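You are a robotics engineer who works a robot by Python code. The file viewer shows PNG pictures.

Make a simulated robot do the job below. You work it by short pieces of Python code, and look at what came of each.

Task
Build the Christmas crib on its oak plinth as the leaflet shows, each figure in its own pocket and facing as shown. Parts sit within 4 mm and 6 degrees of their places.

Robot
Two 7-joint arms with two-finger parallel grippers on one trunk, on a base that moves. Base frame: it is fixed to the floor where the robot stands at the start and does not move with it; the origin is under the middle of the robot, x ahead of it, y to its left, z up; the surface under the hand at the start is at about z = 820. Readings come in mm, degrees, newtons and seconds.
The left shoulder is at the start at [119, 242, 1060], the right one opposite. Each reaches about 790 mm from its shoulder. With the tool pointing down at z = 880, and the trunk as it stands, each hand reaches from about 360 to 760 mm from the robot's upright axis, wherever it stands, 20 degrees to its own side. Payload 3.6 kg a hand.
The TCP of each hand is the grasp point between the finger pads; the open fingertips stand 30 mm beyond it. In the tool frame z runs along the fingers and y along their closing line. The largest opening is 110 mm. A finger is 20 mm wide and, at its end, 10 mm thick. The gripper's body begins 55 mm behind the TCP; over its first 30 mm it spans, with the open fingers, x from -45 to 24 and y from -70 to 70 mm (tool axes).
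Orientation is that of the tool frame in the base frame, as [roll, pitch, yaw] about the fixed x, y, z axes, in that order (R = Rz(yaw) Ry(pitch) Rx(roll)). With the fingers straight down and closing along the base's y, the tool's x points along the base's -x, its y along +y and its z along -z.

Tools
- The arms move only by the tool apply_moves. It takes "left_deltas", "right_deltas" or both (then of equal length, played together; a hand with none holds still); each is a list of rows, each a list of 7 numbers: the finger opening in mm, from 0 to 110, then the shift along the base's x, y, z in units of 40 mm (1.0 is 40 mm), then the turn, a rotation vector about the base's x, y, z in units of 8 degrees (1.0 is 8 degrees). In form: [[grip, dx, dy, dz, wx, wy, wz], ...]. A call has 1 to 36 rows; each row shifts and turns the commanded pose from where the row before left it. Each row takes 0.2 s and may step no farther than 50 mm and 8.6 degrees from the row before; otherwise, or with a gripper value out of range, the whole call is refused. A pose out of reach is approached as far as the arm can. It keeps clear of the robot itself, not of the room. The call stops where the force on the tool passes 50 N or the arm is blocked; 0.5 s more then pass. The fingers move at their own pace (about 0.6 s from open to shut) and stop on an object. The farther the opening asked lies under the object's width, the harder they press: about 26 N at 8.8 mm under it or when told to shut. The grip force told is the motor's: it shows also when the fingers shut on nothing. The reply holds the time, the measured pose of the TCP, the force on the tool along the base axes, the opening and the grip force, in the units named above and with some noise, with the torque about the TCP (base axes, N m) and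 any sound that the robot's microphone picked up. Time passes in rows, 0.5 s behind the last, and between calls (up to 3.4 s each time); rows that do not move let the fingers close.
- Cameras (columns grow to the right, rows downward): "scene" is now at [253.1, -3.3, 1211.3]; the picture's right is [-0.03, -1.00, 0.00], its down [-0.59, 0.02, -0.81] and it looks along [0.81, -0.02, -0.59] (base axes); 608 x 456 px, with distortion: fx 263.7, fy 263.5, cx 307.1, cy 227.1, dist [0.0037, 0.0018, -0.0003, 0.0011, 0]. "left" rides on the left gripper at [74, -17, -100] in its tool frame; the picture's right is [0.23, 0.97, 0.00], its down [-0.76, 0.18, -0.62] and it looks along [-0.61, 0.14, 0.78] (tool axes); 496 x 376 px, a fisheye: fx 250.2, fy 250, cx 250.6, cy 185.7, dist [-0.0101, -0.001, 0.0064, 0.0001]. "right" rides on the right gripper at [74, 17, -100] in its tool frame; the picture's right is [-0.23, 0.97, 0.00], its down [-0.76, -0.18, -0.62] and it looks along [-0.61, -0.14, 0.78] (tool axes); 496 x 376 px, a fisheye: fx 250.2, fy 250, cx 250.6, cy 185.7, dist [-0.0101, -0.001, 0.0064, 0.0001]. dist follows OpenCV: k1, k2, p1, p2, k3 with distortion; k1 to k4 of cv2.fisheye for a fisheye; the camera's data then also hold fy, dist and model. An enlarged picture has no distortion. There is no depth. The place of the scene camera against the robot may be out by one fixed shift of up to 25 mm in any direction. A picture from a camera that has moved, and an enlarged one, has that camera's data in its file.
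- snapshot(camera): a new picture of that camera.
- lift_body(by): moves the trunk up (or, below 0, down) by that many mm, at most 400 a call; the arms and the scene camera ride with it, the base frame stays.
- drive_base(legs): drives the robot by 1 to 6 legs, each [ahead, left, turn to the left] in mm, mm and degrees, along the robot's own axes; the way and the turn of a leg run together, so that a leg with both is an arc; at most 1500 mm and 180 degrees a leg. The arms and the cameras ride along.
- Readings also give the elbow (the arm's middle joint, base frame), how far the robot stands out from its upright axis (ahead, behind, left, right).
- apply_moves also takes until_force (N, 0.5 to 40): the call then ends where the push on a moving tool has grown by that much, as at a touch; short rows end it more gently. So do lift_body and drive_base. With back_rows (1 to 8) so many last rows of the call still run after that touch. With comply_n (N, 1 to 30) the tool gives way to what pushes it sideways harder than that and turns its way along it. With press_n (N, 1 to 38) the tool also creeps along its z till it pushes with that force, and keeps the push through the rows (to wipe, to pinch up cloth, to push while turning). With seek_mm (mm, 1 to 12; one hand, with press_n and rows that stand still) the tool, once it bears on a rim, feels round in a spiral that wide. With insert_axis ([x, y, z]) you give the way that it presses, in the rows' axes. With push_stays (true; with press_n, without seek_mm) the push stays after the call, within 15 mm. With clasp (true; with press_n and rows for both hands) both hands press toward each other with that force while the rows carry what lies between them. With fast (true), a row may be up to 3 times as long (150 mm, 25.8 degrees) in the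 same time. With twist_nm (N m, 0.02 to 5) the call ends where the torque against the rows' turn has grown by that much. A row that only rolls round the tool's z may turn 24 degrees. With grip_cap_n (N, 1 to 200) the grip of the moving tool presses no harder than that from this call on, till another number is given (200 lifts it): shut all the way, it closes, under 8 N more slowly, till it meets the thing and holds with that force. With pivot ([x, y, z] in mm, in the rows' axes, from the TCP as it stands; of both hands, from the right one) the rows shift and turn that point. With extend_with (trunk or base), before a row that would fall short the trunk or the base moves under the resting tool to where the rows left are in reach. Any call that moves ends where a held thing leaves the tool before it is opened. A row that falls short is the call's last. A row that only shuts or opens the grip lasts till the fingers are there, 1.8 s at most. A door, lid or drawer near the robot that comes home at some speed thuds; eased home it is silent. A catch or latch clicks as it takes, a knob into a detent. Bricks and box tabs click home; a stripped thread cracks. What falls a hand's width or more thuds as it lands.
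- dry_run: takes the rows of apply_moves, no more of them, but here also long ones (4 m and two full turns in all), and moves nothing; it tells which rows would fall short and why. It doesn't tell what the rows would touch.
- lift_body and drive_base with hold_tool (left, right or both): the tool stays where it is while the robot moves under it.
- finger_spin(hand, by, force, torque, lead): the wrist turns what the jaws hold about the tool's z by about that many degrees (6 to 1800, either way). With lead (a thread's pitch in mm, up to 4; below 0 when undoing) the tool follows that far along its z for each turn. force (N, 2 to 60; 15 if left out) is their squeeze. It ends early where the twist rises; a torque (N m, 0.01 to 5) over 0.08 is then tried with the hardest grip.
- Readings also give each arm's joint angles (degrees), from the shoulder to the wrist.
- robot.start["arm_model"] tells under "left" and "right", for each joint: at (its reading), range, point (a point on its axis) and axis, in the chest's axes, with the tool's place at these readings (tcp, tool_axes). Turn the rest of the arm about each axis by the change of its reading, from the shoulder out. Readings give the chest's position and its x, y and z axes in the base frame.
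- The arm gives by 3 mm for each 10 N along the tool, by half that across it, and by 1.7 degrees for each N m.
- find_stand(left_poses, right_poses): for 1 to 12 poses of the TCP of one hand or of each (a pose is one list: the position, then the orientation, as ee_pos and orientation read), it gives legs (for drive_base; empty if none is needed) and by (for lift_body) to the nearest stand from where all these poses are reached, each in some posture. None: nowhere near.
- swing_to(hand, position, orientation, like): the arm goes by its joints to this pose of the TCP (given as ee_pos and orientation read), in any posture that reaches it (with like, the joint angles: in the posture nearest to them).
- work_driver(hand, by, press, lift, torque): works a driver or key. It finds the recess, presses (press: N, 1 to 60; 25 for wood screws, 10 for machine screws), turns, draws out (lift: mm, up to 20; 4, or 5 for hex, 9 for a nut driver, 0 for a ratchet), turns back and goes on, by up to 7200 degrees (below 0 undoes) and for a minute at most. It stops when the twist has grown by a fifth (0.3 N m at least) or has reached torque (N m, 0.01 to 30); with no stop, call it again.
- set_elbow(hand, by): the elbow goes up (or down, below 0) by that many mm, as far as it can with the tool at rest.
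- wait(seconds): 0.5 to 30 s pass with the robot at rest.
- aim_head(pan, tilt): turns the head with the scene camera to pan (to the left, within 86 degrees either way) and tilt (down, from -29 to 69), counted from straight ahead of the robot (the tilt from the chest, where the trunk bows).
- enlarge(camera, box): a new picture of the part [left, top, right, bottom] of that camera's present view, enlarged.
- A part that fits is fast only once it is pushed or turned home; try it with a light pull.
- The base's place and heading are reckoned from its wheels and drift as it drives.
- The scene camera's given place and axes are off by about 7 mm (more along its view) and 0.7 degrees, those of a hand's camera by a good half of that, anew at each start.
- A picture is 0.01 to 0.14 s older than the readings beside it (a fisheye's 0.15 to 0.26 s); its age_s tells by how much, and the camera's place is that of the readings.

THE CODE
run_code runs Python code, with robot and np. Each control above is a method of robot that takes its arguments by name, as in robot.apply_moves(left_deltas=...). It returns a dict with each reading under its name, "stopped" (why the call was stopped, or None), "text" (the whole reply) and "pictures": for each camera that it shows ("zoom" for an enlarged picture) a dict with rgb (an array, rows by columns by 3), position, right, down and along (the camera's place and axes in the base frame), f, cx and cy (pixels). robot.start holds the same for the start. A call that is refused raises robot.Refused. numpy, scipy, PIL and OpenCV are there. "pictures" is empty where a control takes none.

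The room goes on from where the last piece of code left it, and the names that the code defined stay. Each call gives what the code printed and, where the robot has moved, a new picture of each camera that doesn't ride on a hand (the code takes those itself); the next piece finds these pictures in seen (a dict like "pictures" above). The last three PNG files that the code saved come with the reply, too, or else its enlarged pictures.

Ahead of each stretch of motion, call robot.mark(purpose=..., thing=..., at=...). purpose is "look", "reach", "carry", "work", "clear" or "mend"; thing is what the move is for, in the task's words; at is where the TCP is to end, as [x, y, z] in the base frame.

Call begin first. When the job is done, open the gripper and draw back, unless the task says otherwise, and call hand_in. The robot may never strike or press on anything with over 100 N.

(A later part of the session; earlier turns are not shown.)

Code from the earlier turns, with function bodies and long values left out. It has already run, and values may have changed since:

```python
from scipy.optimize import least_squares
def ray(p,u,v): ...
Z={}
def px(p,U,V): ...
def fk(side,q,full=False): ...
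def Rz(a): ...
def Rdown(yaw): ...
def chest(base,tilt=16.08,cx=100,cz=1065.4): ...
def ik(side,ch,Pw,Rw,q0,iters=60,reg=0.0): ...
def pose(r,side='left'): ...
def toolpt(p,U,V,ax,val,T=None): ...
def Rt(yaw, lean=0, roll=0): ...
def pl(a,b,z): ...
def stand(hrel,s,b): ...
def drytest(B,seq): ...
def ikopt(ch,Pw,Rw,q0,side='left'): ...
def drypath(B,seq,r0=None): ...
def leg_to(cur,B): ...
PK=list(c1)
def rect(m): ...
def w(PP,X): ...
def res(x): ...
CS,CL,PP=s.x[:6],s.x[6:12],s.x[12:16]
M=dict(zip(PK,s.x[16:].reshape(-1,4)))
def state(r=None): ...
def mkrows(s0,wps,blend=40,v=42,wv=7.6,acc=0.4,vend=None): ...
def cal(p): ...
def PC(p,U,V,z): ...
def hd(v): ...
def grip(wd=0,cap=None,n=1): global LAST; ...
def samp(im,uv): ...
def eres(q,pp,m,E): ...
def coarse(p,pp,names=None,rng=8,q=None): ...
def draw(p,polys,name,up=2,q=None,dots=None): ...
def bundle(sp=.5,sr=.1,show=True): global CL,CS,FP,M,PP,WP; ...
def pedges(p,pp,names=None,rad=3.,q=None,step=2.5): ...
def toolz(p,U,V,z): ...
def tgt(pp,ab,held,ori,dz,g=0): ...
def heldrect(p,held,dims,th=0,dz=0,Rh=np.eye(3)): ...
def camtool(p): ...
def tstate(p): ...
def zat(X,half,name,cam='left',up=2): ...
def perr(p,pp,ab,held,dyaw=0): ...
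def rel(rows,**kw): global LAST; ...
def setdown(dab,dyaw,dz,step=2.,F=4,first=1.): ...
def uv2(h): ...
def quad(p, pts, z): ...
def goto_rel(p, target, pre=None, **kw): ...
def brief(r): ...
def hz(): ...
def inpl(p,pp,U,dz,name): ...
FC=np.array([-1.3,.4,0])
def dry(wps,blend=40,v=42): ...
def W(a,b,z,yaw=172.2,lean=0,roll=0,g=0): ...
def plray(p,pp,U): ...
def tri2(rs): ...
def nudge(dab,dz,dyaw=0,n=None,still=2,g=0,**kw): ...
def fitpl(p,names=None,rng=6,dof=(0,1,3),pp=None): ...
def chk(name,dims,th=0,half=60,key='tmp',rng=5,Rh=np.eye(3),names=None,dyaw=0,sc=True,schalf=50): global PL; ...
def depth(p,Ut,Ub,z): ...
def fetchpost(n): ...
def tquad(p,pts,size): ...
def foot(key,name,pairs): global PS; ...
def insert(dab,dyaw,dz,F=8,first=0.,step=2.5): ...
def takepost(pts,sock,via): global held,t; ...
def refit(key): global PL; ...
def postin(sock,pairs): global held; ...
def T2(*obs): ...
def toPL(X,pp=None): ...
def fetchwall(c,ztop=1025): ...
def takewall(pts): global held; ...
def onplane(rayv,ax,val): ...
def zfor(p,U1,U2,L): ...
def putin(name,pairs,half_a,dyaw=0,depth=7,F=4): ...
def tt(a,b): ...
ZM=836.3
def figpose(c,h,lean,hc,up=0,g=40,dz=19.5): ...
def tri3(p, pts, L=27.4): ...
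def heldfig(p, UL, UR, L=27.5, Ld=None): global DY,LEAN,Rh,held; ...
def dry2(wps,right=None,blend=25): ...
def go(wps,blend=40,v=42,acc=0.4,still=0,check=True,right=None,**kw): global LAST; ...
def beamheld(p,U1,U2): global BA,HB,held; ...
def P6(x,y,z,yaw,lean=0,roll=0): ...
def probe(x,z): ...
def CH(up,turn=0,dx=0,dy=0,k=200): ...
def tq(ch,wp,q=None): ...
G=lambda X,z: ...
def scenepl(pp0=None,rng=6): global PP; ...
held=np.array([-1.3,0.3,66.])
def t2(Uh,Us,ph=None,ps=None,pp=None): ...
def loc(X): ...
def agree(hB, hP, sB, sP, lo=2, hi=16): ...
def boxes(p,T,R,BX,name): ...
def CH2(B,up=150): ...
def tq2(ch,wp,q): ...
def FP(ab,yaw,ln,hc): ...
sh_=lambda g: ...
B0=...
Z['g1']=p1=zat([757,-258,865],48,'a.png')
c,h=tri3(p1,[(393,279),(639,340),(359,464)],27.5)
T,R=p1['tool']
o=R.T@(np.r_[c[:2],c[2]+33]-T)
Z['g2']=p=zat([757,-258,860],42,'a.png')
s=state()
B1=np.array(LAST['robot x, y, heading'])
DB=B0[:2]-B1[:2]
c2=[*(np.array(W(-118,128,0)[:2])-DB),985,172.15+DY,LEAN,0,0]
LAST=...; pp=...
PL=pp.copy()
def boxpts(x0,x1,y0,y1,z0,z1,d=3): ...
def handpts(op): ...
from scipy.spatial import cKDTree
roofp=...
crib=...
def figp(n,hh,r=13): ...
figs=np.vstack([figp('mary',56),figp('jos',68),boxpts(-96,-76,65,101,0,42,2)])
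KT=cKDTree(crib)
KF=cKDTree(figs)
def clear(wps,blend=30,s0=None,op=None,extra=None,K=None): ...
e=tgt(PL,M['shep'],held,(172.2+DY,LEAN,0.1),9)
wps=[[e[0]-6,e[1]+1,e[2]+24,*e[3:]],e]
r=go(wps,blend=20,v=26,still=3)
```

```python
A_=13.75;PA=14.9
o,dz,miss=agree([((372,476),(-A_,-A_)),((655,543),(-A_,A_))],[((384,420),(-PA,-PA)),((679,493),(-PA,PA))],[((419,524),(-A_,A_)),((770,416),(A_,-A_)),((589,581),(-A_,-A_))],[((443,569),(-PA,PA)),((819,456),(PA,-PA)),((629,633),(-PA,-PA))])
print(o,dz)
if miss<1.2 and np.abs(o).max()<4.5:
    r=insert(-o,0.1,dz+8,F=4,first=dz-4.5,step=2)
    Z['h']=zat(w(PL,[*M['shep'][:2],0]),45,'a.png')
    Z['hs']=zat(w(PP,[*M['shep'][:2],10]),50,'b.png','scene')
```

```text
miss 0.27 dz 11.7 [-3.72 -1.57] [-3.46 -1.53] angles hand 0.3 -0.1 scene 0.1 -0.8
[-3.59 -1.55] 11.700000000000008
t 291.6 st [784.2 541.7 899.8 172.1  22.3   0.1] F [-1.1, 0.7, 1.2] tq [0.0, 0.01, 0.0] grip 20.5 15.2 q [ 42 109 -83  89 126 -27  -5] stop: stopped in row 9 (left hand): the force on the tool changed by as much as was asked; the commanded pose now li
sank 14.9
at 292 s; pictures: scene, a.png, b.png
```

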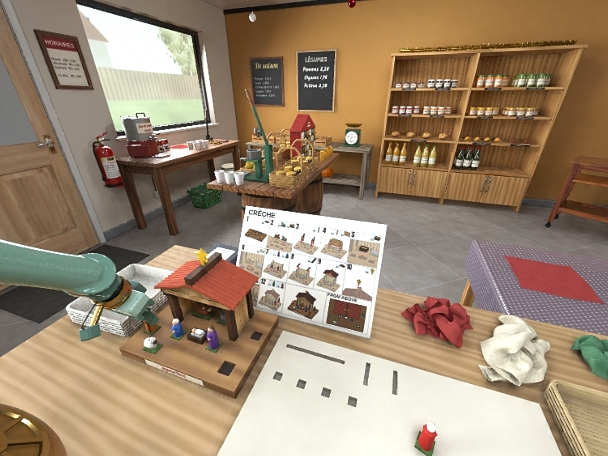

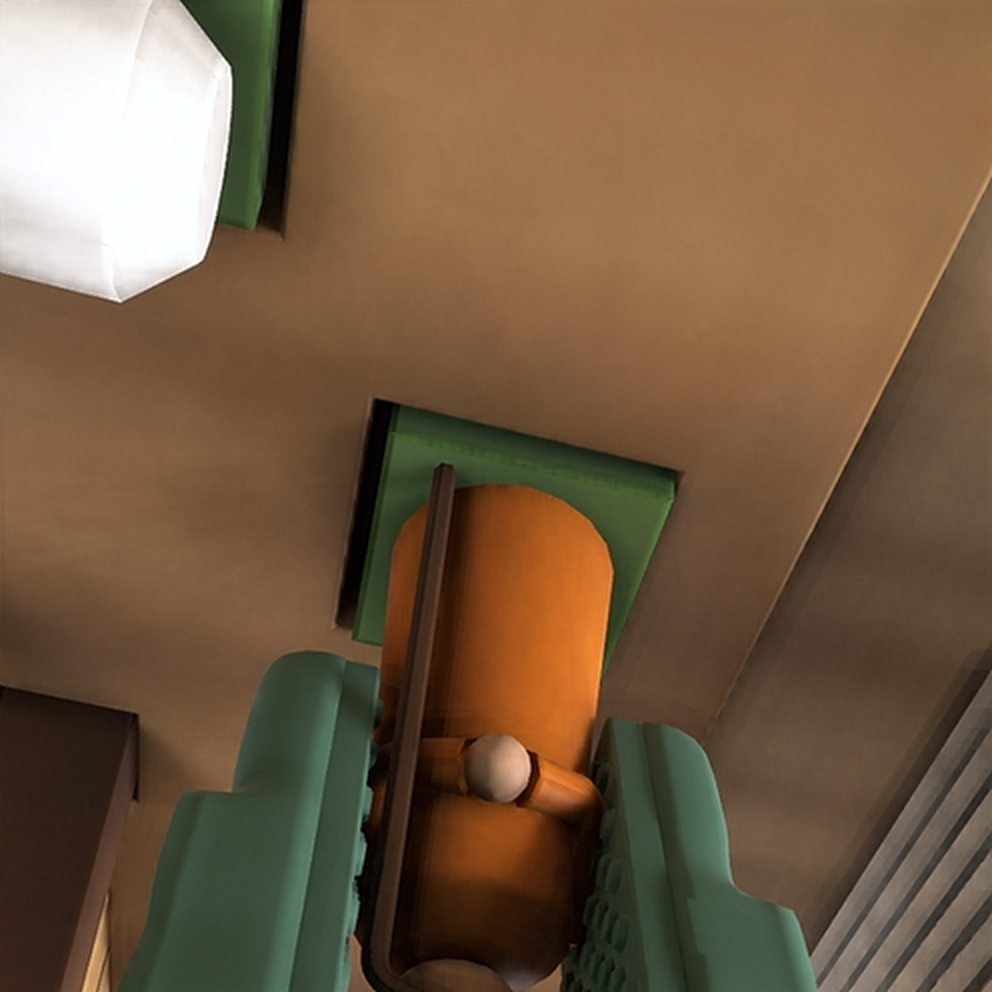

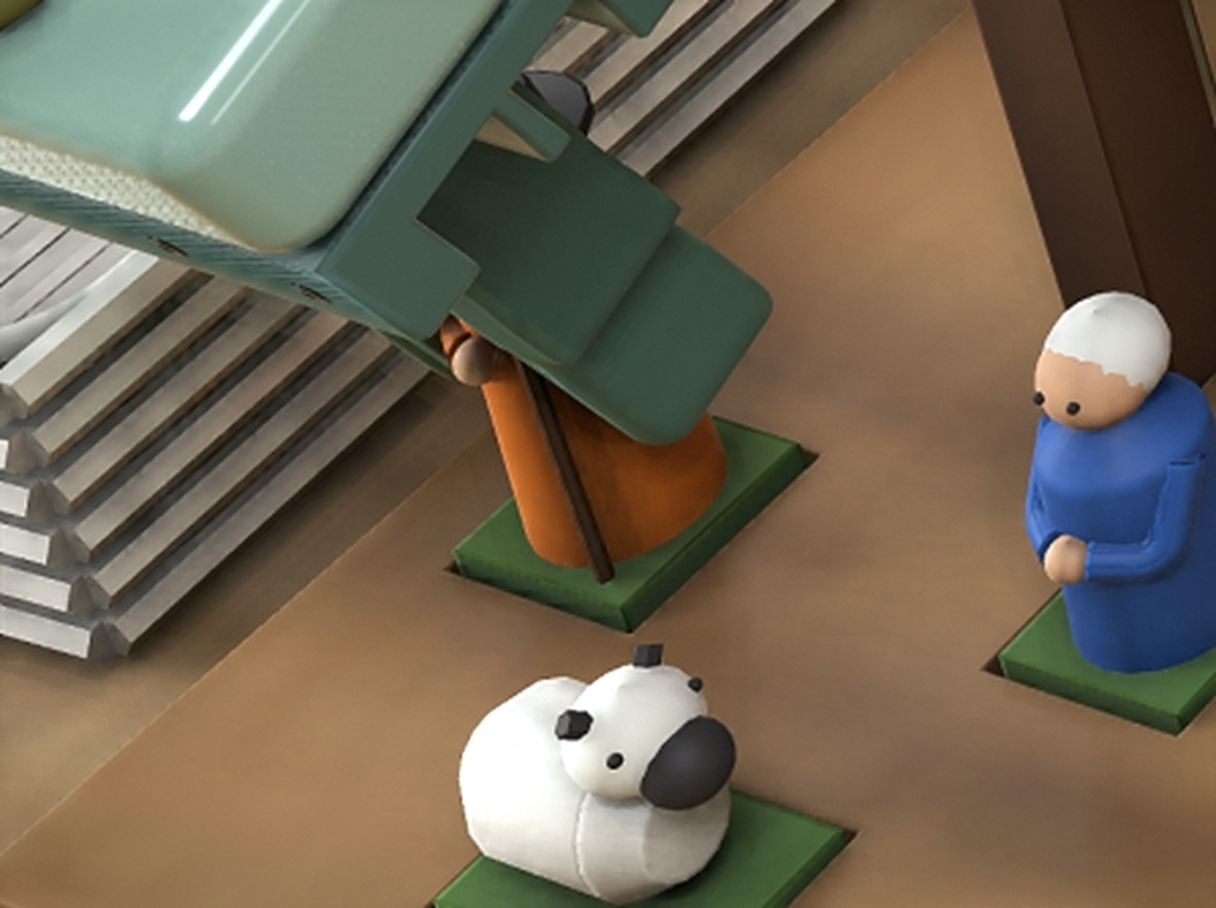

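```python
p=Z['treeH'];q=np.array([PC(p,*u,ZM) for u in ((521,397),(640,421),(701,488))]);print(q,np.linalg.norm(q[0]-q[1]),np.linalg.norm(q[2]-q[1]),hd(q[0]-q[1]),hd(q[1]-q[2]),(q[0]+q[2])/2)
ps_=Z['treeS'];q2=np.array([PC(ps_,*u,ZM+1.5) for u in ((613,767),(833,520))]);print(q2,np.linalg.norm(q2[1]-q2[0]),hd(q2[1]-q2[0]))
cT=(q[0]+q[2])/2;qq=cal(p);v=cT[:2]-qq['position'][:2];v/=np.linalg.norm(v)
def prof(U):
    o,d=ray(qq,*px(qq,*U));t=((cT[:2]-o[:2])@v)/(d[:2]@v);X=o+t*d;return round(float((X[:2]-cT[:2])@[-v[1],v[0]]),1),round(X[2]-ZM,1)
for nm,a,b in (('rim1',(435,462),(667,548)),('top1',(438,520),(594,579)),('rim2',(397,533),(596,598)),('top2',(390,593),(516,640)),('rim3',(356,607),(517,655)),('tip',(324,727),(365,739)),('trunk',(553,465),(612,490))): print(nm,prof(a),prof(b))
for z in (850,853): print(z,np.linalg.norm(PC(Z['treeA'],293,232,z)-PC(Z['treeA'],700,215,z)))
```

```text
[[559.49 141.17 836.3 ]
 [556.61 117.9  836.3 ]
 [533.44 124.26 836.3 ]] 23.44194949548104 24.03405978476501 82.95557931894068 -15.343385884952946 [546.46 132.72 836.3 ]
[[536.06 123.86 837.8 ]
 [557.46 119.61 837.8 ]] 21.821020514344763 -11.232225989427453
rim1 (-17.6, np.float64(21.9)) (17.9, np.float64(17.7))
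top1 (-11.2, np.float64(33.5)) (12.3, np.float64(31.7))
rim2 (-14.1, np.float64(39.6)) (14.6, np.float64(35.6))
top2 (-8.7, np.float64(52.1)) (9.6, np.float64(51.5))
rim3 (-10.8, np.float64(57.5)) (11.3, np.float64(54.5))
tip (-2.2, np.float64(82.7)) (3.1, np.float64(82.3))
trunk (-4.7, np.float64(11.1)) (4.8, np.float64(10.4))
850 38.557624862616485
853 37.999982588646375
at 292 s; pictures: none, as the robot has not moved
```

```python
s=state();u=s[:3]-Rt(*s[3:6])[:,2]*60;cT=np.array([548,126.])
def out(g,d): return [*(np.array(g[:3])-Rt(*g[3:6])[:,2]*d),*g[3:]]
ret=[[*u,172,22,0,30],W(-130,110,985,172,22,g=32)]
tp_=FP(M['tree'],262,25,38);tp_[6]=0
ch=CH2((208.9,66.7,-29.2))
for hh_ in (259,169,79,-11):
    g=figpose(cT,hh_,25,38,0,44)
    a_=ret+[W(-130,-100,1000,(172+hh_)/2,22,g=40),out(g,90),g]
    print(hh_,'IK',tq2(ch,g,[78,59,-88,129,104,-102,np.clip(hh_-50,-150,160)]));print('  pick',dry(a_))
    print('  place',dry(a_+[[g[0],g[1],960,*g[3:]],[680,120,970,(hh_+262)/2,25,0,0],out(tp_,60),tp_]))
for yw,ln in ((262,25),(250,25),(262,30)):
    t_=FP(M['tree'],yw,ln,38);print(yw,ln,tq2(ch,t_,[80,60,-90,100,120,-100,150]))
```

```text
259 IK [ 118   25 -147  117  135  -64  172] e116.4 m0
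  pick left hand would fall short: row 7, 8, 9, 10, 11, 12, 13, 14, 15, 16 (row 7: joint 2, 5 at its end (1 is at the shoulder); short by 8.0 mm and 2.0 degrees; another posture of the arm reaches the last pose; with extend_with the robo
  place left hand would fall short: row 7, 8, 9, 10, 11, 12, 13, 14, 15, 16, 28 (row 7: joint 2, 5 at its end (1 is at the shoulder); short by 11.0 mm and 2.0 degrees; another posture of the arm reaches the last pose; with extend_with the
169 IK [  71   43 -112  144   77 -129  172] e43.9 m0
  pick left hand would fall short: row 9, 10, 11, 12, 13, 14, 15 (row 9: joint 2, 5 at its end (1 is at the shoulder); short by 29.0 mm and 0.0 degrees; the last pose is in reach with the trunk moved by 100.0 mm; with extend_with the rob
  place left hand would fall short: row 9, 10, 11, 12, 13, 14, 15, 18, 19, 20, 21, 22, 23, 24, 25 (row 9: joint 2, 5 at its end (1 is at the shoulder); short by 29.0 mm and 0.0 degrees; another posture of the arm reaches the last pose; wi
79 IK [  70   82 -103  144   72  -54    9] e6.9 m0
  pick left hand would fall short: row 13, 14, 15, 16 (row 13: joint 4 at its end (1 is at the shoulder); short by 12.0 mm and 2.0 degrees; the last pose is in reach with the trunk moved by 50.0 mm; with extend_with the robot looks for a
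  place left hand would fall short: row 10, 11, 12, 13, 14, 15, 16, 17, 18, 19, 20, 21, 22, 23 (row 10: joint 4 at its end (1 is at the shoulder); short by 48.0 mm and 10.0 degrees; another posture of the arm reaches the last pose; with e
-11 IK [ 70  60 -89 127 121 -99 -67] e0.0 m17
  pick every row is in reach
  place left hand would fall short: row 31 (row 31: joint 3, 7 at its end (1 is at the shoulder); short by 16.0 mm and 5.0 degrees; another posture of the arm reaches the last pose; with extend_with the robot looks for a place from which 
262 25 [ 118   53 -147   93  111  -83  172] e2.6 m0
250 25 [  90   66 -106   99   98 -104  170] e0.1 m2
262 30 [ 116   50 -147   90  113  -86  172] e11.4 m0
at 292 s; pictures: scene
```

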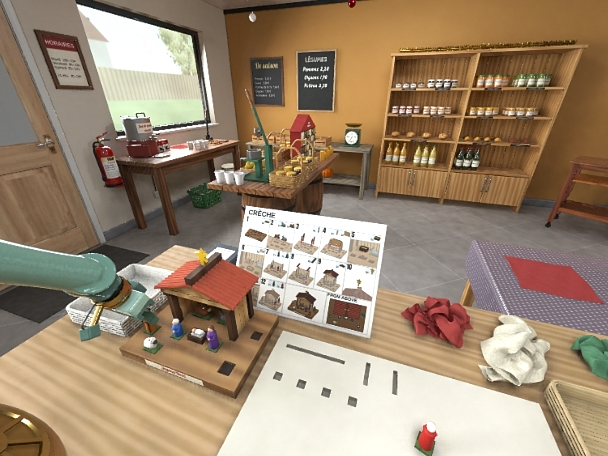

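```python
LT=-25
g=figpose(cT,169,LT,38,0,44);tp_=FP(M['tree'],82,LT,38);tp_[6]=0
a_=ret+[W(-150,-80,1010,171,0,g=40),out(g,110),out(g,65)]
print('pick',dry(a_+[g]));clear(a_,[25,40,60,30])
b_=[[g[0]+4,g[1],945,*g[3:]],[690,150,965,125,LT,0,0],out(tp_,55),[tp_[0],tp_[1]-3,tp_[2]+25,*tp_[3:]],[tp_[0],tp_[1],tp_[2]+12,*tp_[3:]]]
print('place',dry(a_+[g]+b_+[tp_]));clear(b_+[tp_],[25,50,20,10],s0=g,op=30)
for yw,ln,yp in ((154,-20,-8),(-26,10,172)):
    gr=figpose([662,-102],yw,ln,39,0,36);rp_=FP(M['red'],yp,ln,39)
    c_=[out(tp_,70),out(gr,90),gr,[gr[0],gr[1],960,*gr[3:]],out(rp_,60),rp_]
    print('red',yw,dry(a_+[g]+b_+[tp_]+c_));clear([rp_],s0=out(rp_,60),op=32)
```

```text
pick every row is in reach
min clearance [12.4 16.7] at [0 1] of 75 end [inf inf]
place every row is in reach
Traceback (most recent call last):
  File "code167", line 6, in <module>
    print('place',dry(a_+[g]+b_+[tp_]));clear(b_+[tp_],[25,50,20,10],s0=g,op=30)
                                        ~~~~~^^^^^^^^^^^^^^^^^^^^^^^^^^^^^^^^^^^
  File "code163", line 15, in clear
    rows,S=mkrows(state() if s0 is None else np.array(s0[:6]),wps,blend,8,wv=2,acc=1);out=[]
           ~~~~~~^^^^^^^^^^^^^^^^^^^^^^^^^^^^^^^^^^^^^^^^^^^^^^^^^^^^^^^^^^^^^^^^^^^^
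  File "code24", line 10, in mkrows
    d0=np.linalg.norm((W[i]-W[i-1])[:3]);d1=np.linalg.norm((W[i+1]-W[i])[:3]);f0=min(.5,bl[i-1]/max(d0,1e-6));f1=min(.5,bl[i-1]/max(d1,1e-6))
                                                                                        ~~^^^^^
IndexError: list index out of range
at 292 s; pictures: scene
```

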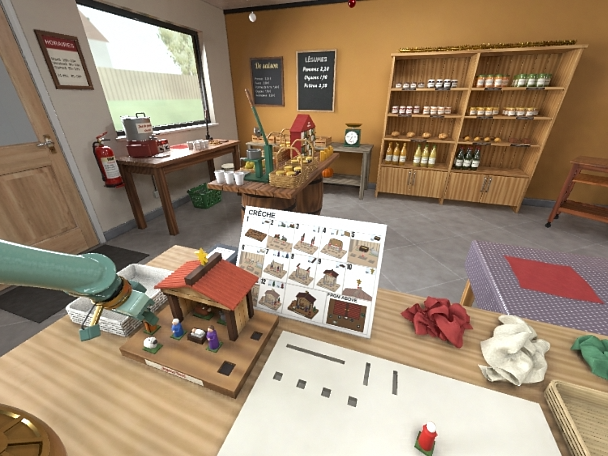

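```python
clear(b_+[tp_],20,s0=g,op=30)
for yw,ln,yp in ((154,-20,-8),(-26,10,172)):
    gr=figpose([662,-102],yw,ln,39,0,36);rp_=FP(M['red'],yp,ln,39)
    c_=[out(tp_,70),out(gr,90),gr,[gr[0],gr[1],960,*gr[3:]],out(rp_,60),rp_]
    print('red',yw,dry(a_+[g]+b_+[tp_]+c_));clear([rp_],s0=out(rp_,60),op=32)
```

```text
min clearance [26.5 56.4] at [57 57] of 58 end [26.5 56.4]
red 154 left hand would fall short: row 17, 18, 19, 20, 21, 22, 23 (row 17: joint 1, 2 at its end (1 is at the shoulder); short by 34.0 mm and 6.0 degrees; another posture of the arm reaches the last pose; with extend_with the robot looks
min clearance [25.2 23.9] at [9 9] of 10 end [25.2 23.9]
red -26 left hand would fall short: row 18, 19, 20, 21, 22 (row 18: joint 1, 2 at its end (1 is at the shoulder); short by 22.0 mm and 6.0 degrees; another posture of the arm reaches the last pose; with extend_with the robot looks for a p
min clearance [24.1 24.7] at [9 9] of 10 end [24.1 24.7]
at 292 s; pictures: scene
```

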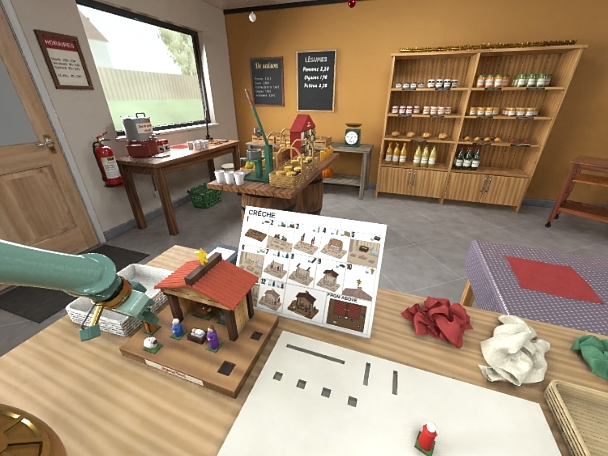

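```python
for zz,aa in ((960,-135),(945,-135)):
    a_=[[*u,172,22,0,30],W(-128,110,zz+5,172,15,g=32),W(aa,-90,zz,171,-3,g=40),[660,130,965,169,-22,0,44],out(g,62)]
    print(zz,dry(a_+[g],blend=40));clear(a_,[25,40,60,30])
    gr=figpose([662,-102],154,-20,39,0,36);rp_=FP(M['red'],-8,-20,39)
    print('  on',dry(a_+[g]+b_+[tp_]+[out(tp_,70),out(gr,90),gr]))
```

```text
960 every row is in reach
min clearance [12.4 16.7] at [0 1] of 75 end [inf inf]
  on left hand would fall short: row 26, 27, 28, 29, 30, 31 (row 26: joint 1, 2 at its end (1 is at the shoulder); short by 46.0 mm and 8.0 degrees; another posture of the arm reaches the last pose; with extend_with the robot looks for
945 every row is in reach
min clearance [12.4 16.7] at [0 1] of 75 end [inf inf]
  on left hand would fall short: row 26, 27, 28, 29, 30, 31 (row 26: joint 1, 2 at its end (1 is at the shoulder); short by 47.0 mm and 9.0 degrees; another posture of the arm reaches the last pose; with extend_with the robot looks for
at 292 s; pictures: scene
```

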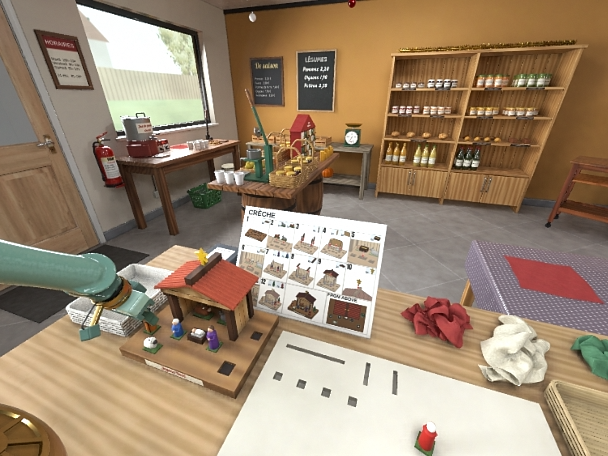

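```python
def dryf(wps,blend=40):
    rows,S=mkrows(state(),wps,blend,42)
    if len(rows)>36:
        k=len(rows)/34;rows,S=mkrows(state(),wps,blend,42*k,wv=7.6*k,acc=1)
        while len(rows)>36: k*=1.03;rows,S=mkrows(state(),wps,blend,42*k,wv=7.6*k,acc=1)
    return robot.dry_run(left_deltas=rows)['text'][:150]
grt=[700,-110,950,160,-20,0,40]
V={'A':[[*u,172,22,0,30],W(-128,110,950,172,0,g=32),W(-130,-90,945,171,-15,g=40)],
 'B':[[*u,172,22,0,30],W(-135,110,950,172,-10,g=32),W(-150,-90,935,171,-25,g=40)],
 'C':[[*u,172,22,0,30],W(-160,115,940,172,0,g=32),W(-165,-90,900,171,-20,g=40)],
 'D':[[*u,172,22,0,30],W(-128,110,950,150,10,g=32),W(-130,-90,950,130,0,g=40)],
 'E':[[*u,172,22,0,30],W(-128,110,950,172,10,15,g=32),W(-130,-90,950,171,-5,15,g=40)],
 'F':[[*u,172,22,0,30],W(-128,110,950,172,10,-15,g=32),W(-130,-90,950,171,-5,-15,g=40)],
 'G':[[*u,172,22,0,30],W(-110,110,950,172,5,g=32),W(-100,-90,950,171,0,g=40)]}
for k,v in V.items(): print(k,dryf(v+[[660,130,960,169,-22,0,44],grt]))
print(LAST['left_elbow'])
```

```text
A left hand would fall short: row 18, 19, 20, 21, 22 (row 18: joint 1, 2 at its end (1 is at the shoulder); short by 6.0 mm and 0.0 degrees; another pos
B left hand would fall short: row 19, 20, 21, 22, 23 (row 19: joint 1, 2 at its end (1 is at the shoulder); short by 5.0 mm and 0.0 degrees; another pos
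C every row is in reach
D every row is in reach
E every row is in reach
F left hand would fall short: row 18, 19, 20, 21 (row 18: joint 1, 2 at its end (1 is at the shoulder); short by 43.0 mm and 2.0 degrees; another postur
G left hand would fall short: row 17, 18, 19, 20, 21 (row 17: joint 1, 2 at its end (1 is at the shoulder); short by 5.0 mm and 0.0 degrees; another pos
[499.2, 530.1, 1270.5]
at 292 s; pictures: scene
```

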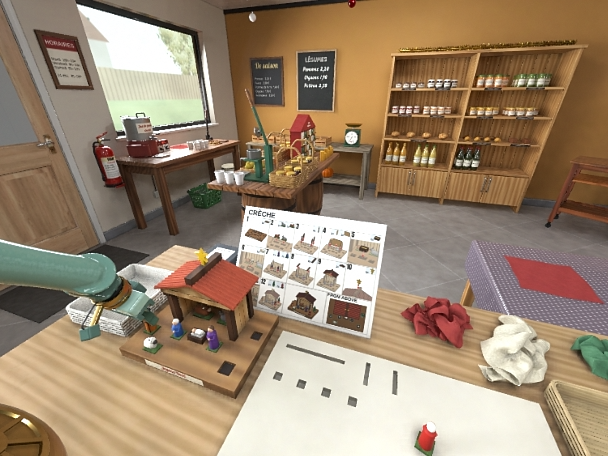

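```python
a_=[[*u,172,22,0,30],W(-155,112,945,166,3,g=34),W(-160,-90,915,160,-15,g=40),[655,125,940,169,-23,0,44],out(g,62)]
t1=dryf(a_+[g]);t2_=dryf(a_[:-1]+[grt]);t3=dryf(a_+[g]+b_+[tp_]+[out(tp_,70),out(gr,90),gr,[gr[0],gr[1],960,*gr[3:]],out(rp_,60),rp_]);print(t1,t2_,t3,sep='\n')
figs=np.vstack([figs,figp('shep',74)]);KF=cKDTree(figs);clear(a_[1:],40,s0=a_[0],op=34)
print(np.round(a_,0))
if all('every' in t for t in (t1,t2_,t3)):
    robot.mark(purpose='clear',thing='shepherd',at=[float(x) for x in u])
    grip(30)
    robot.mark(purpose='reach',thing='tree',at=[float(x) for x in g[:3]])
    r=go(a_,blend=[20,45,50,30],still=2)
    if r: Z['g']=p=zat([548,126,865],48,'a.png');print(tstate(p),r['left_elbow'])
```

```text
every row is in reach
left hand would fall short: row 18, 19, 20, 21, 22 (row 18: joint 1, 2 at its end (1 is at the shoulder); short by 12.0 mm and 0.0 degrees; another po
left hand would fall short: row 19, 20, 21, 22, 23, 24, 25, 26 (row 19: joint 1, 2 at its end (1 is at the shoulder); short by 44.0 mm and 8.0 degrees
min clearance [42.6  8.2] at [0 0] of 71 end [inf inf]
[[762. 545. 955. 172.  22.   0.  30.]
 [679. 538. 945. 166.   3.   0.  34.]
 [647. 339. 915. 160. -15.   0.  40.]
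 [655. 125. 940. 169. -23.   0.  44.]
 [581. 119. 949. 169. -25.   0.  44.]]
at 292 s; pictures: scene
```

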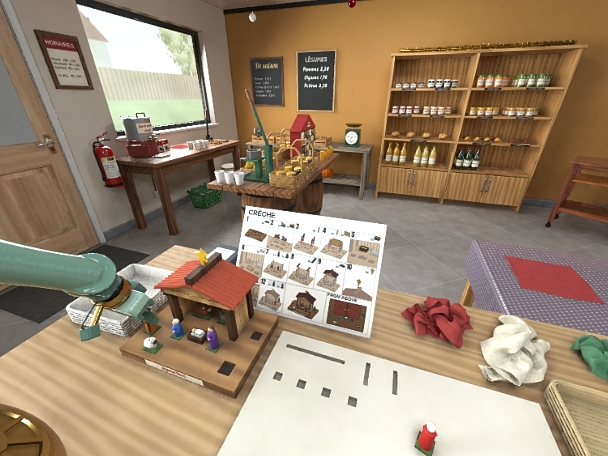

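```python
for LT in (-25,-20):
  g=figpose(cT,79,LT,38,0,44);tp_=FP(M['tree'],82,LT,38);tp_[6]=0
  b_=[[g[0]+2,g[1],930,*g[3:]],[700,150,950,81,LT,0,0],out(tp_,50),[tp_[0],tp_[1]-2,tp_[2]+12,*tp_[3:]]]
  print(LT,tq2(ch,g,[78,30,-88,129,104,-102,40]))
  for nm,v in (('a',[W(-130,110,965,150,12,g=34),W(-140,-90,965,115,-3,g=40),[600,130,985,85,LT+5,0,44]]),('b',[W(-130,110,960,140,15,g=34),W(-130,-90,960,100,5,g=40),[610,120,985,80,LT+10,0,44]]),('c',[W(-130,110,955,150,10,g=34),W(-130,-90,950,130,0,g=40),[610,120,985,85,LT+5,0,44]])):
    a_=[[*u,172,22,0,30]]+v+[out(g,62)]
    print(nm,dryf(a_+[g]),'|',dryf(a_[:-1]+[[680,-100,950,100,-10,0,30]]),'|',dryf(a_+[g]+b_+[tp_]+[out(tp_,70),out(gr,90),gr,[gr[0],gr[1],960,*gr[3:]],out(rp_,60),rp_]))
```

```text
-25 [  87   37 -113  134  117 -121   70] e0.0 m10
a every row is in reach | every row is in reach | every row is in reach
b every row is in reach | every row is in reach | every row is in reach
c every row is in reach | every row is in reach | every row is in reach
-20 [  84   42 -109  137  112 -119   67] e0.0 m7
a every row is in reach | every row is in reach | every row is in reach
b every row is in reach | every row is in reach | every row is in reach
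c every row is in reach | every row is in reach | every row is in reach
at 292 s; pictures: scene
```

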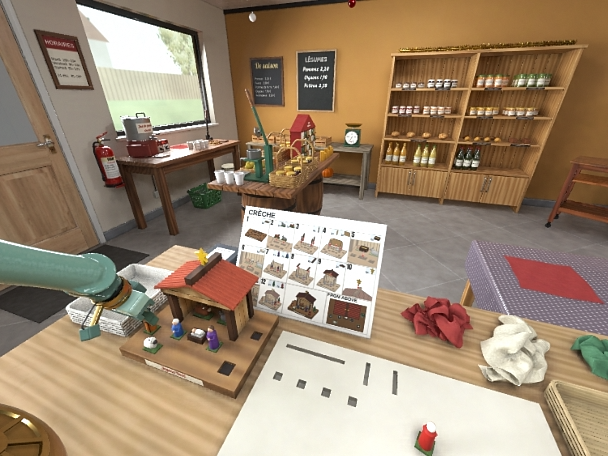

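```python
LT=-25;g=figpose(cT,79,LT,38,0,44)
a_=[[*u,172,22,0,30],W(-130,110,962,145,13,g=34),W(-135,-90,962,108,0,g=40),[600,115,980,82,-18,0,44],out(g,62)]
clear(a_[1:],40,s0=a_[0],op=34)
t1=dryf(a_+[g]);t2_=dryf(a_[:-1]+[[680,-100,950,100,-10,0,30]]);print(t1,t2_)
if all('every' in t for t in (t1,t2_)):
    robot.mark(purpose='clear',thing='shepherd',at=[float(x) for x in u])
    grip(30)
    robot.mark(purpose='reach',thing='tree',at=[float(x) for x in g[:3]])
    r=go(a_,blend=[18,45,50,30],still=2)
    if r: Z['g']=p=zat([548,126,865],48,'a.png');print(tstate(p),r['left_elbow'])
```

```text
min clearance [42.6  8.2] at [0 0] of 77 end [inf inf]
every row is in reach every row is in reach
t 292.2 st [783.3 542.8 900.  172.1  22.2   0. ] F [-0.4, -0.1, 0.1] tq [0.02, -0.01, 0.03] grip 30.3 0.1 q [ 42 109 -83  89 126 -27  -5] stop: 
t 296.7 st [542.3  95.5 951.3  79.  -25.1   0.2] F [0.2, -0.1, -0.1] tq [0.01, -0.04, 0.02] grip 43.4 0.1 q [  87   35  -99  135  137 -137   82] stop: 
[542.8   94.55 949.56  79.13 -24.9    0.28] [691.5, 254.5, 1155.8]
at 297 s; pictures: scene, a.png
```

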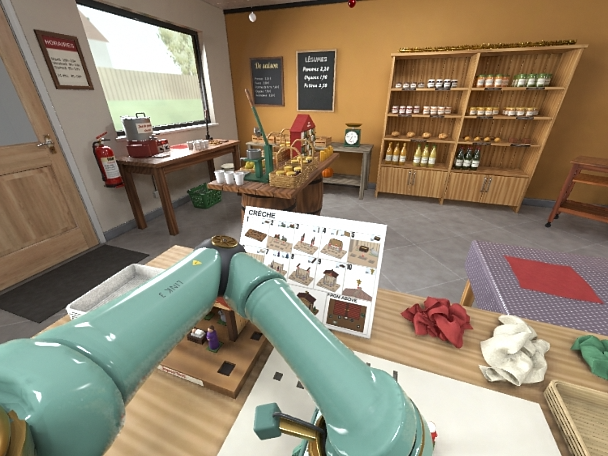

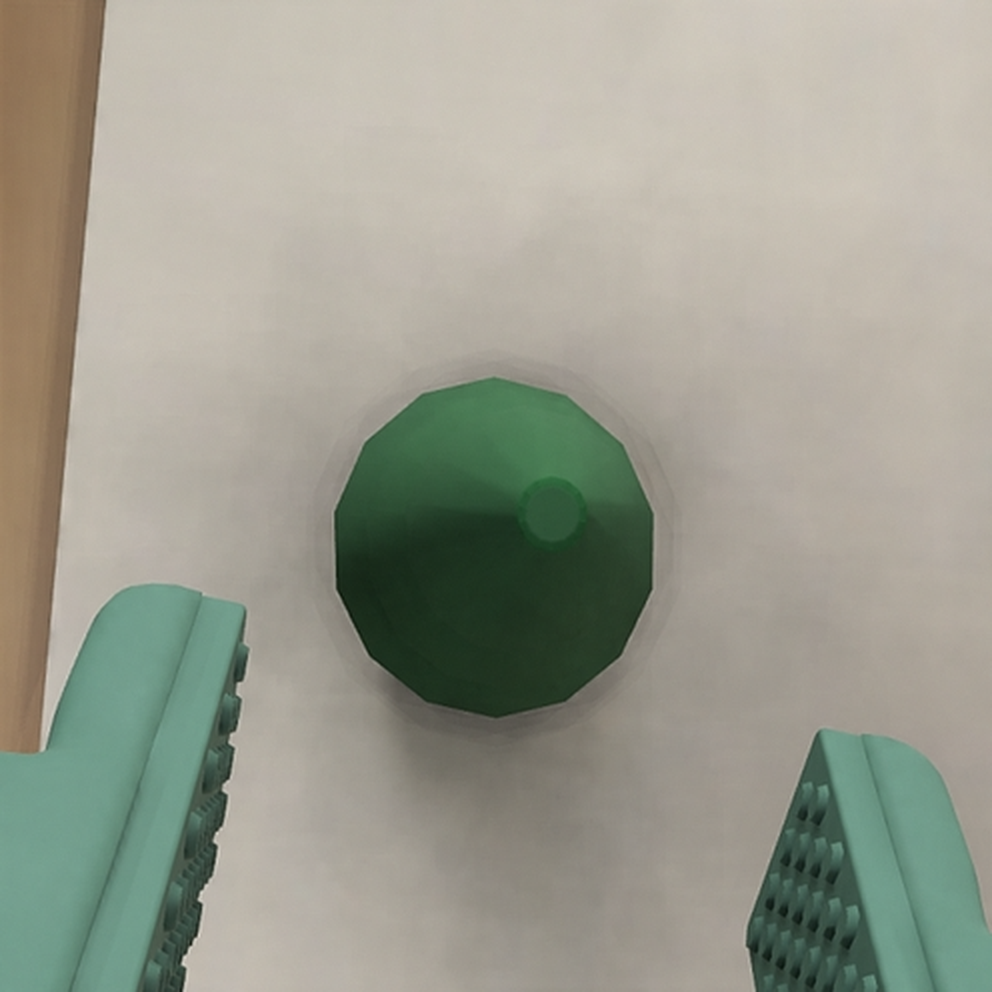

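```python
UV=[(496,377),(567,395),(623,444),(653,515),(653,589),(623,655),(567,700),(497,717),(425,701),(368,655),(336,589),(335,512),(365,442),(422,394)]
def rim(p,UV,z):
    q=np.array([PC(p,*u,z) for u in UV]);c=q.mean(0);an=np.array([np.arctan2(*(x-c)[[1,0]]) for x in q]);ph_=np.degrees(np.angle(np.exp(14j*an).sum()))/14;print('rim centre',c,'r',np.linalg.norm(q-c,axis=1).mean().round(2),'vertex headings',np.round(ph_+np.arange(-1,5)*360/14,1));return c,ph_
c,ph_=rim(p,UV,ZM+19.5);print('tip',PC(p,552,514,ZM+82.5))
```

```text
rim centre [547.91 125.87 855.8 ] r 18.11 vertex headings [-37.4 -11.7  14.   39.7  65.5  91.2]
tip [547.95 125.76 918.8 ]
at 297 s; pictures: none, as the robot has not moved
```

```python
for dy_ in (-12.86,12.86):
    g=figpose(c,78.3+dy_,LT,38,0,40);tp_=FP(M['tree'],82.15+dy_,LT,38);tp_[6]=0
    b_=[[g[0]+2,g[1],930,*g[3:]],[700,150,950,g[3]+2,LT,0,0],out(tp_,50),[tp_[0],tp_[1]-2,tp_[2]+12,*tp_[3:]]]
    print(dy_,tq2(ch,g,LAST['left_joint angles']),tq2(ch,tp_,LAST['left_joint angles']),dryf([out(g,40),g]+b_+[tp_]));clear(b_[1:]+[tp_],20,s0=b_[0],op=38)
```

```text
-12.86 [  88   36 -115  137  113 -123   64] e0.0 m7 [  77   67  -89   99   97 -111  -10] e0.0 m45 every row is in reach
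min clearance [19.9 50.8] at [45 45] of 46 end [19.9 50.8]
12.86 [  86   39 -110  131  119 -118   76] e0.0 m13 [  83   62  -94   88  111 -116   11] e0.0 m48 every row is in reach
min clearance [17.9 61.1] at [46 46] of 47 end [17.9 61.1]
at 297 s; pictures: scene
```

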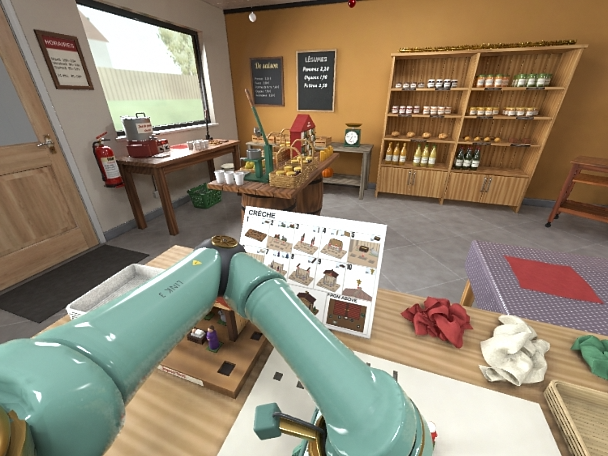

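```python
g=figpose(c,91.2,LT,39.5,0,40)
r=goto_rel(p,g,pre=out(g,35),v=18,blend=15,still=2)
Z['g1']=p1=zat([548,126,870],45,'a.png');print(tstate(p1),np.round(g,1))
```

```text
t 298.4 st [546.8 118.2 893.5  90.9 -24.8  -0.1] F [0.2, -0.2, -0.1] tq [-0.01, 0.01, 0.01] grip 40.7 0.0 q [  75   41  -98  132  125 -133   83] stop: 
[545.82 118.31 892.75  90.85 -24.89  -0.03] [547.7 118.8 894.   91.2 -25.    0.   40. ]
at 298 s; pictures: scene, a.png
```

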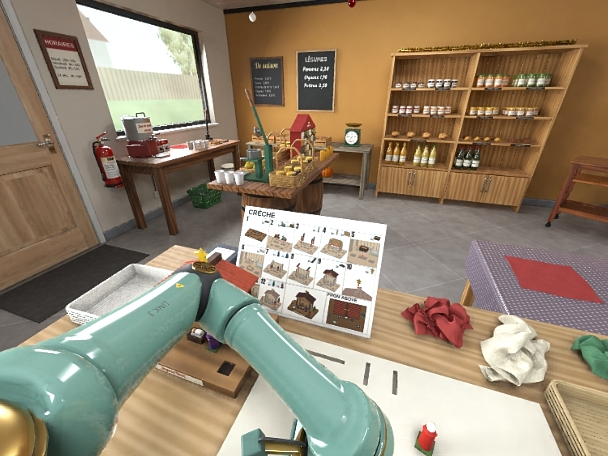

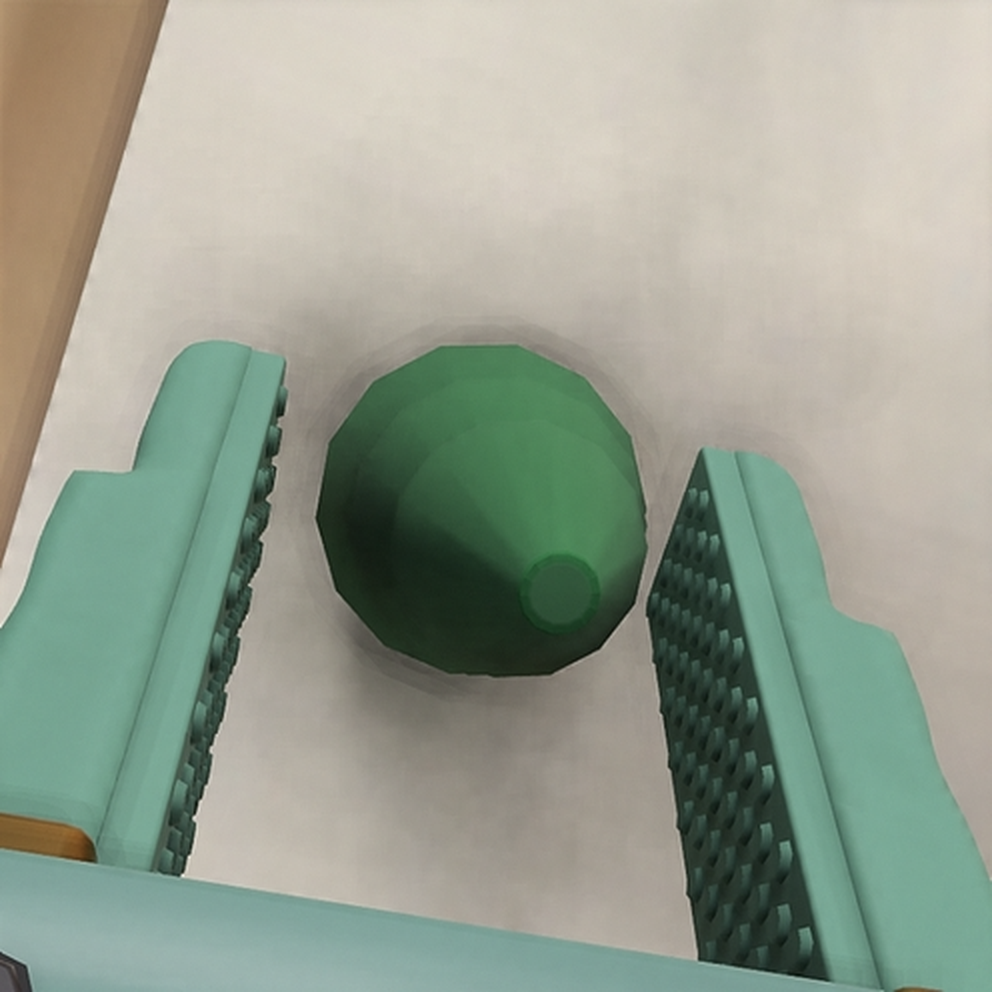

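```python
T,R=p1['tool']
tipd=zfor(p1,(520,594),(600,594),np.linalg.norm(PC(Z['g'],518,514,ZM+82.5)-PC(Z['g'],586,514,ZM+82.5)))
q=np.array([PC(p1,*u,ZM+19.5) for u in ((444,345),(518,344),(584,375),(630,432),(316,516),(329,442),(375,380),(334,588),(381,644))])
s_=least_squares(lambda x:np.linalg.norm(q[:,:2]-x[:2],axis=1)-x[2],[548,126,18]);print(s_.x)
tip=PC(p1,560,594,ZM+82.5);print('tip',tip,'rim2 centre in tool',R.T@(np.r_[s_.x[:2],ZM+37.5]-T))
```

```text
[547.96 126.39  18.26]
tip [547.67 126.38 918.8 ] rim2 centre in tool [-0.68  2.26 20.58]
at 298 s; pictures: none, as the robot has not moved
```

```python
d=R[:,1]*1.8
rel([[35,d[0],d[1],0.8]])
r=grip(0,15)
r=rel([[0,0,0,0]])
Z['g2']=p=zat([548,126,870],45,'a.png');print(tstate(p))
```

```text
t 299.1 st [548.6 116.2 893.6  90.8 -24.9  -0. ] F [0.2, -0.6, -0.6] tq [-0.02, 0.01, -0.03] grip 35.3 0.1 q [  75   41  -98  131  125 -133   83] stop: 
t 300.1 st [549.9 116.4 893.8  90.8 -25.1   0.2] F [-0.6, 0.8, 1.7] tq [0.02, 0.02, 0.01] grip 27.7 15.4 q [  76   41  -98  131  125 -133   82] stop: 
t 300.4 st [550.  116.3 893.8  90.8 -25.1   0.2] F [-0.4, 0.0, 1.5] tq [0.01, -0.02, -0.02] grip 27.7 15.1 q [  76   41  -98  131  126 -133   82] stop: 
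[549.07 116.74 893.71  90.7  -25.05   0.24]
at 300 s; pictures: scene, a.png
```

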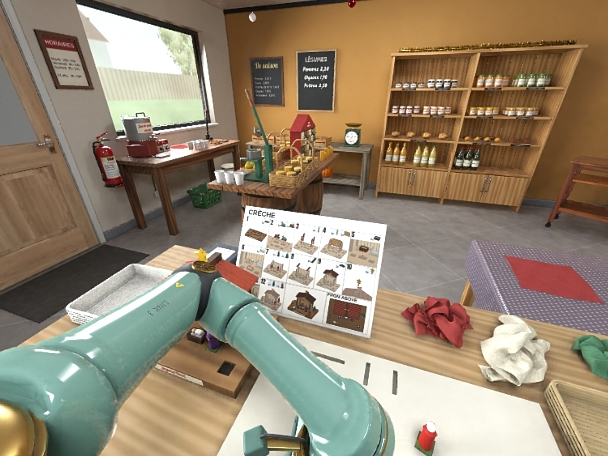

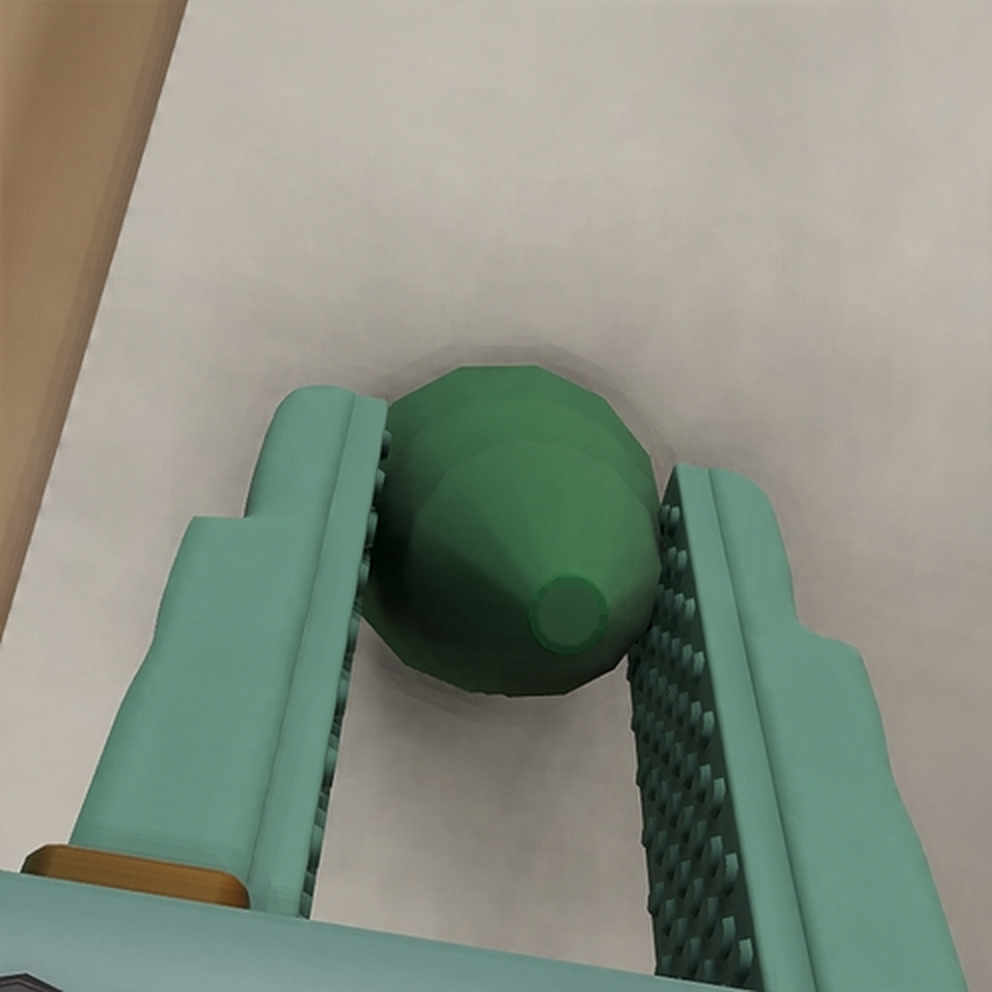

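```python
UV=[(460,366),(536,365),(601,395),(648,453),(392,402),(401,664)]
q=np.array([PC(p,*u,ZM+19.5) for u in UV]);s_=least_squares(lambda x:np.linalg.norm(q[:,:2]-x,axis=1)-18.2,[548,126]);cc=s_.x
an=np.array([np.arctan2(*(x[:2]-cc)[[1,0]]) for x in q]);ph_=np.degrees(np.angle(np.exp(14j*an).sum()))/14;tip=PC(p,568,614,ZM+82.5);print(cc,ph_,tip)
T,R=p['tool'];st=tstate(p);held=R.T@(np.r_[cc,ZM]-T);hb=ph_+90 if ph_<0 else ph_+90-25.71;Rh=R.T@Rdown(hb);DY=st[3]-hb;LEAN=st[4];tipT=R.T@(tip-T);print(held,DY,LEAN)
PL=np.array([816.5,404.5,848,-7.85])
e=tgt(PL,M['tree'],held,(82.15+DY,LEAN,0.2),9);print(np.round(e,1))
s=state();b_=[[s[0]+6,s[1],935,s[3],LEAN,0,0],[730,175,955,e[3],LEAN,0,0],[e[0]-2,e[1]-12,e[2]+26,*e[3:]],e]
clear(b_,[25,50,18],op=28)
robot.mark(purpose='carry',thing='tree',at=[float(e[0]),float(e[1]),float(e[2]-13)])
r=go(b_,blend=[25,50,18],v=36,still=3)
if r: print(chk('tree',(21.8,21.8),0,48,key='h',Rh=Rh,schalf=50))
```

```text
[549.03 125.52] -11.697950086576741 [549.23 124.81 918.8 ]
[-16.36   0.3   55.72] 12.398344781034226 -25.05299246617234
[823.6 260.4 914.4  94.5 -25.1   0.2   0. ]
min clearance [19.2 62.9] at [46 46] of 47 end [19.2 62.9]
t 303.7 st [823.3 261.1 915.1  94.7 -25.   -0.3] F [-0.1, 0.0, -0.1] tq [-0.01, 0.0, 0.02] grip 27.7 15.1 q [  67   62  -71   90  112 -131   18] stop: 
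wide [815.87 402.84 845.66  -7.42] 33 0.09
near [815.87 402.84 845.66  -7.42] 0 9
move [ 1.2  -2.43 -9.69] in plinth axes [ 1.5  -2.26 -9.69] tool yaw 94.7 plinth yaw -7.42
[ 1.5  -2.26 -9.69]
at 304 s; pictures: scene, a.png, b.png
```

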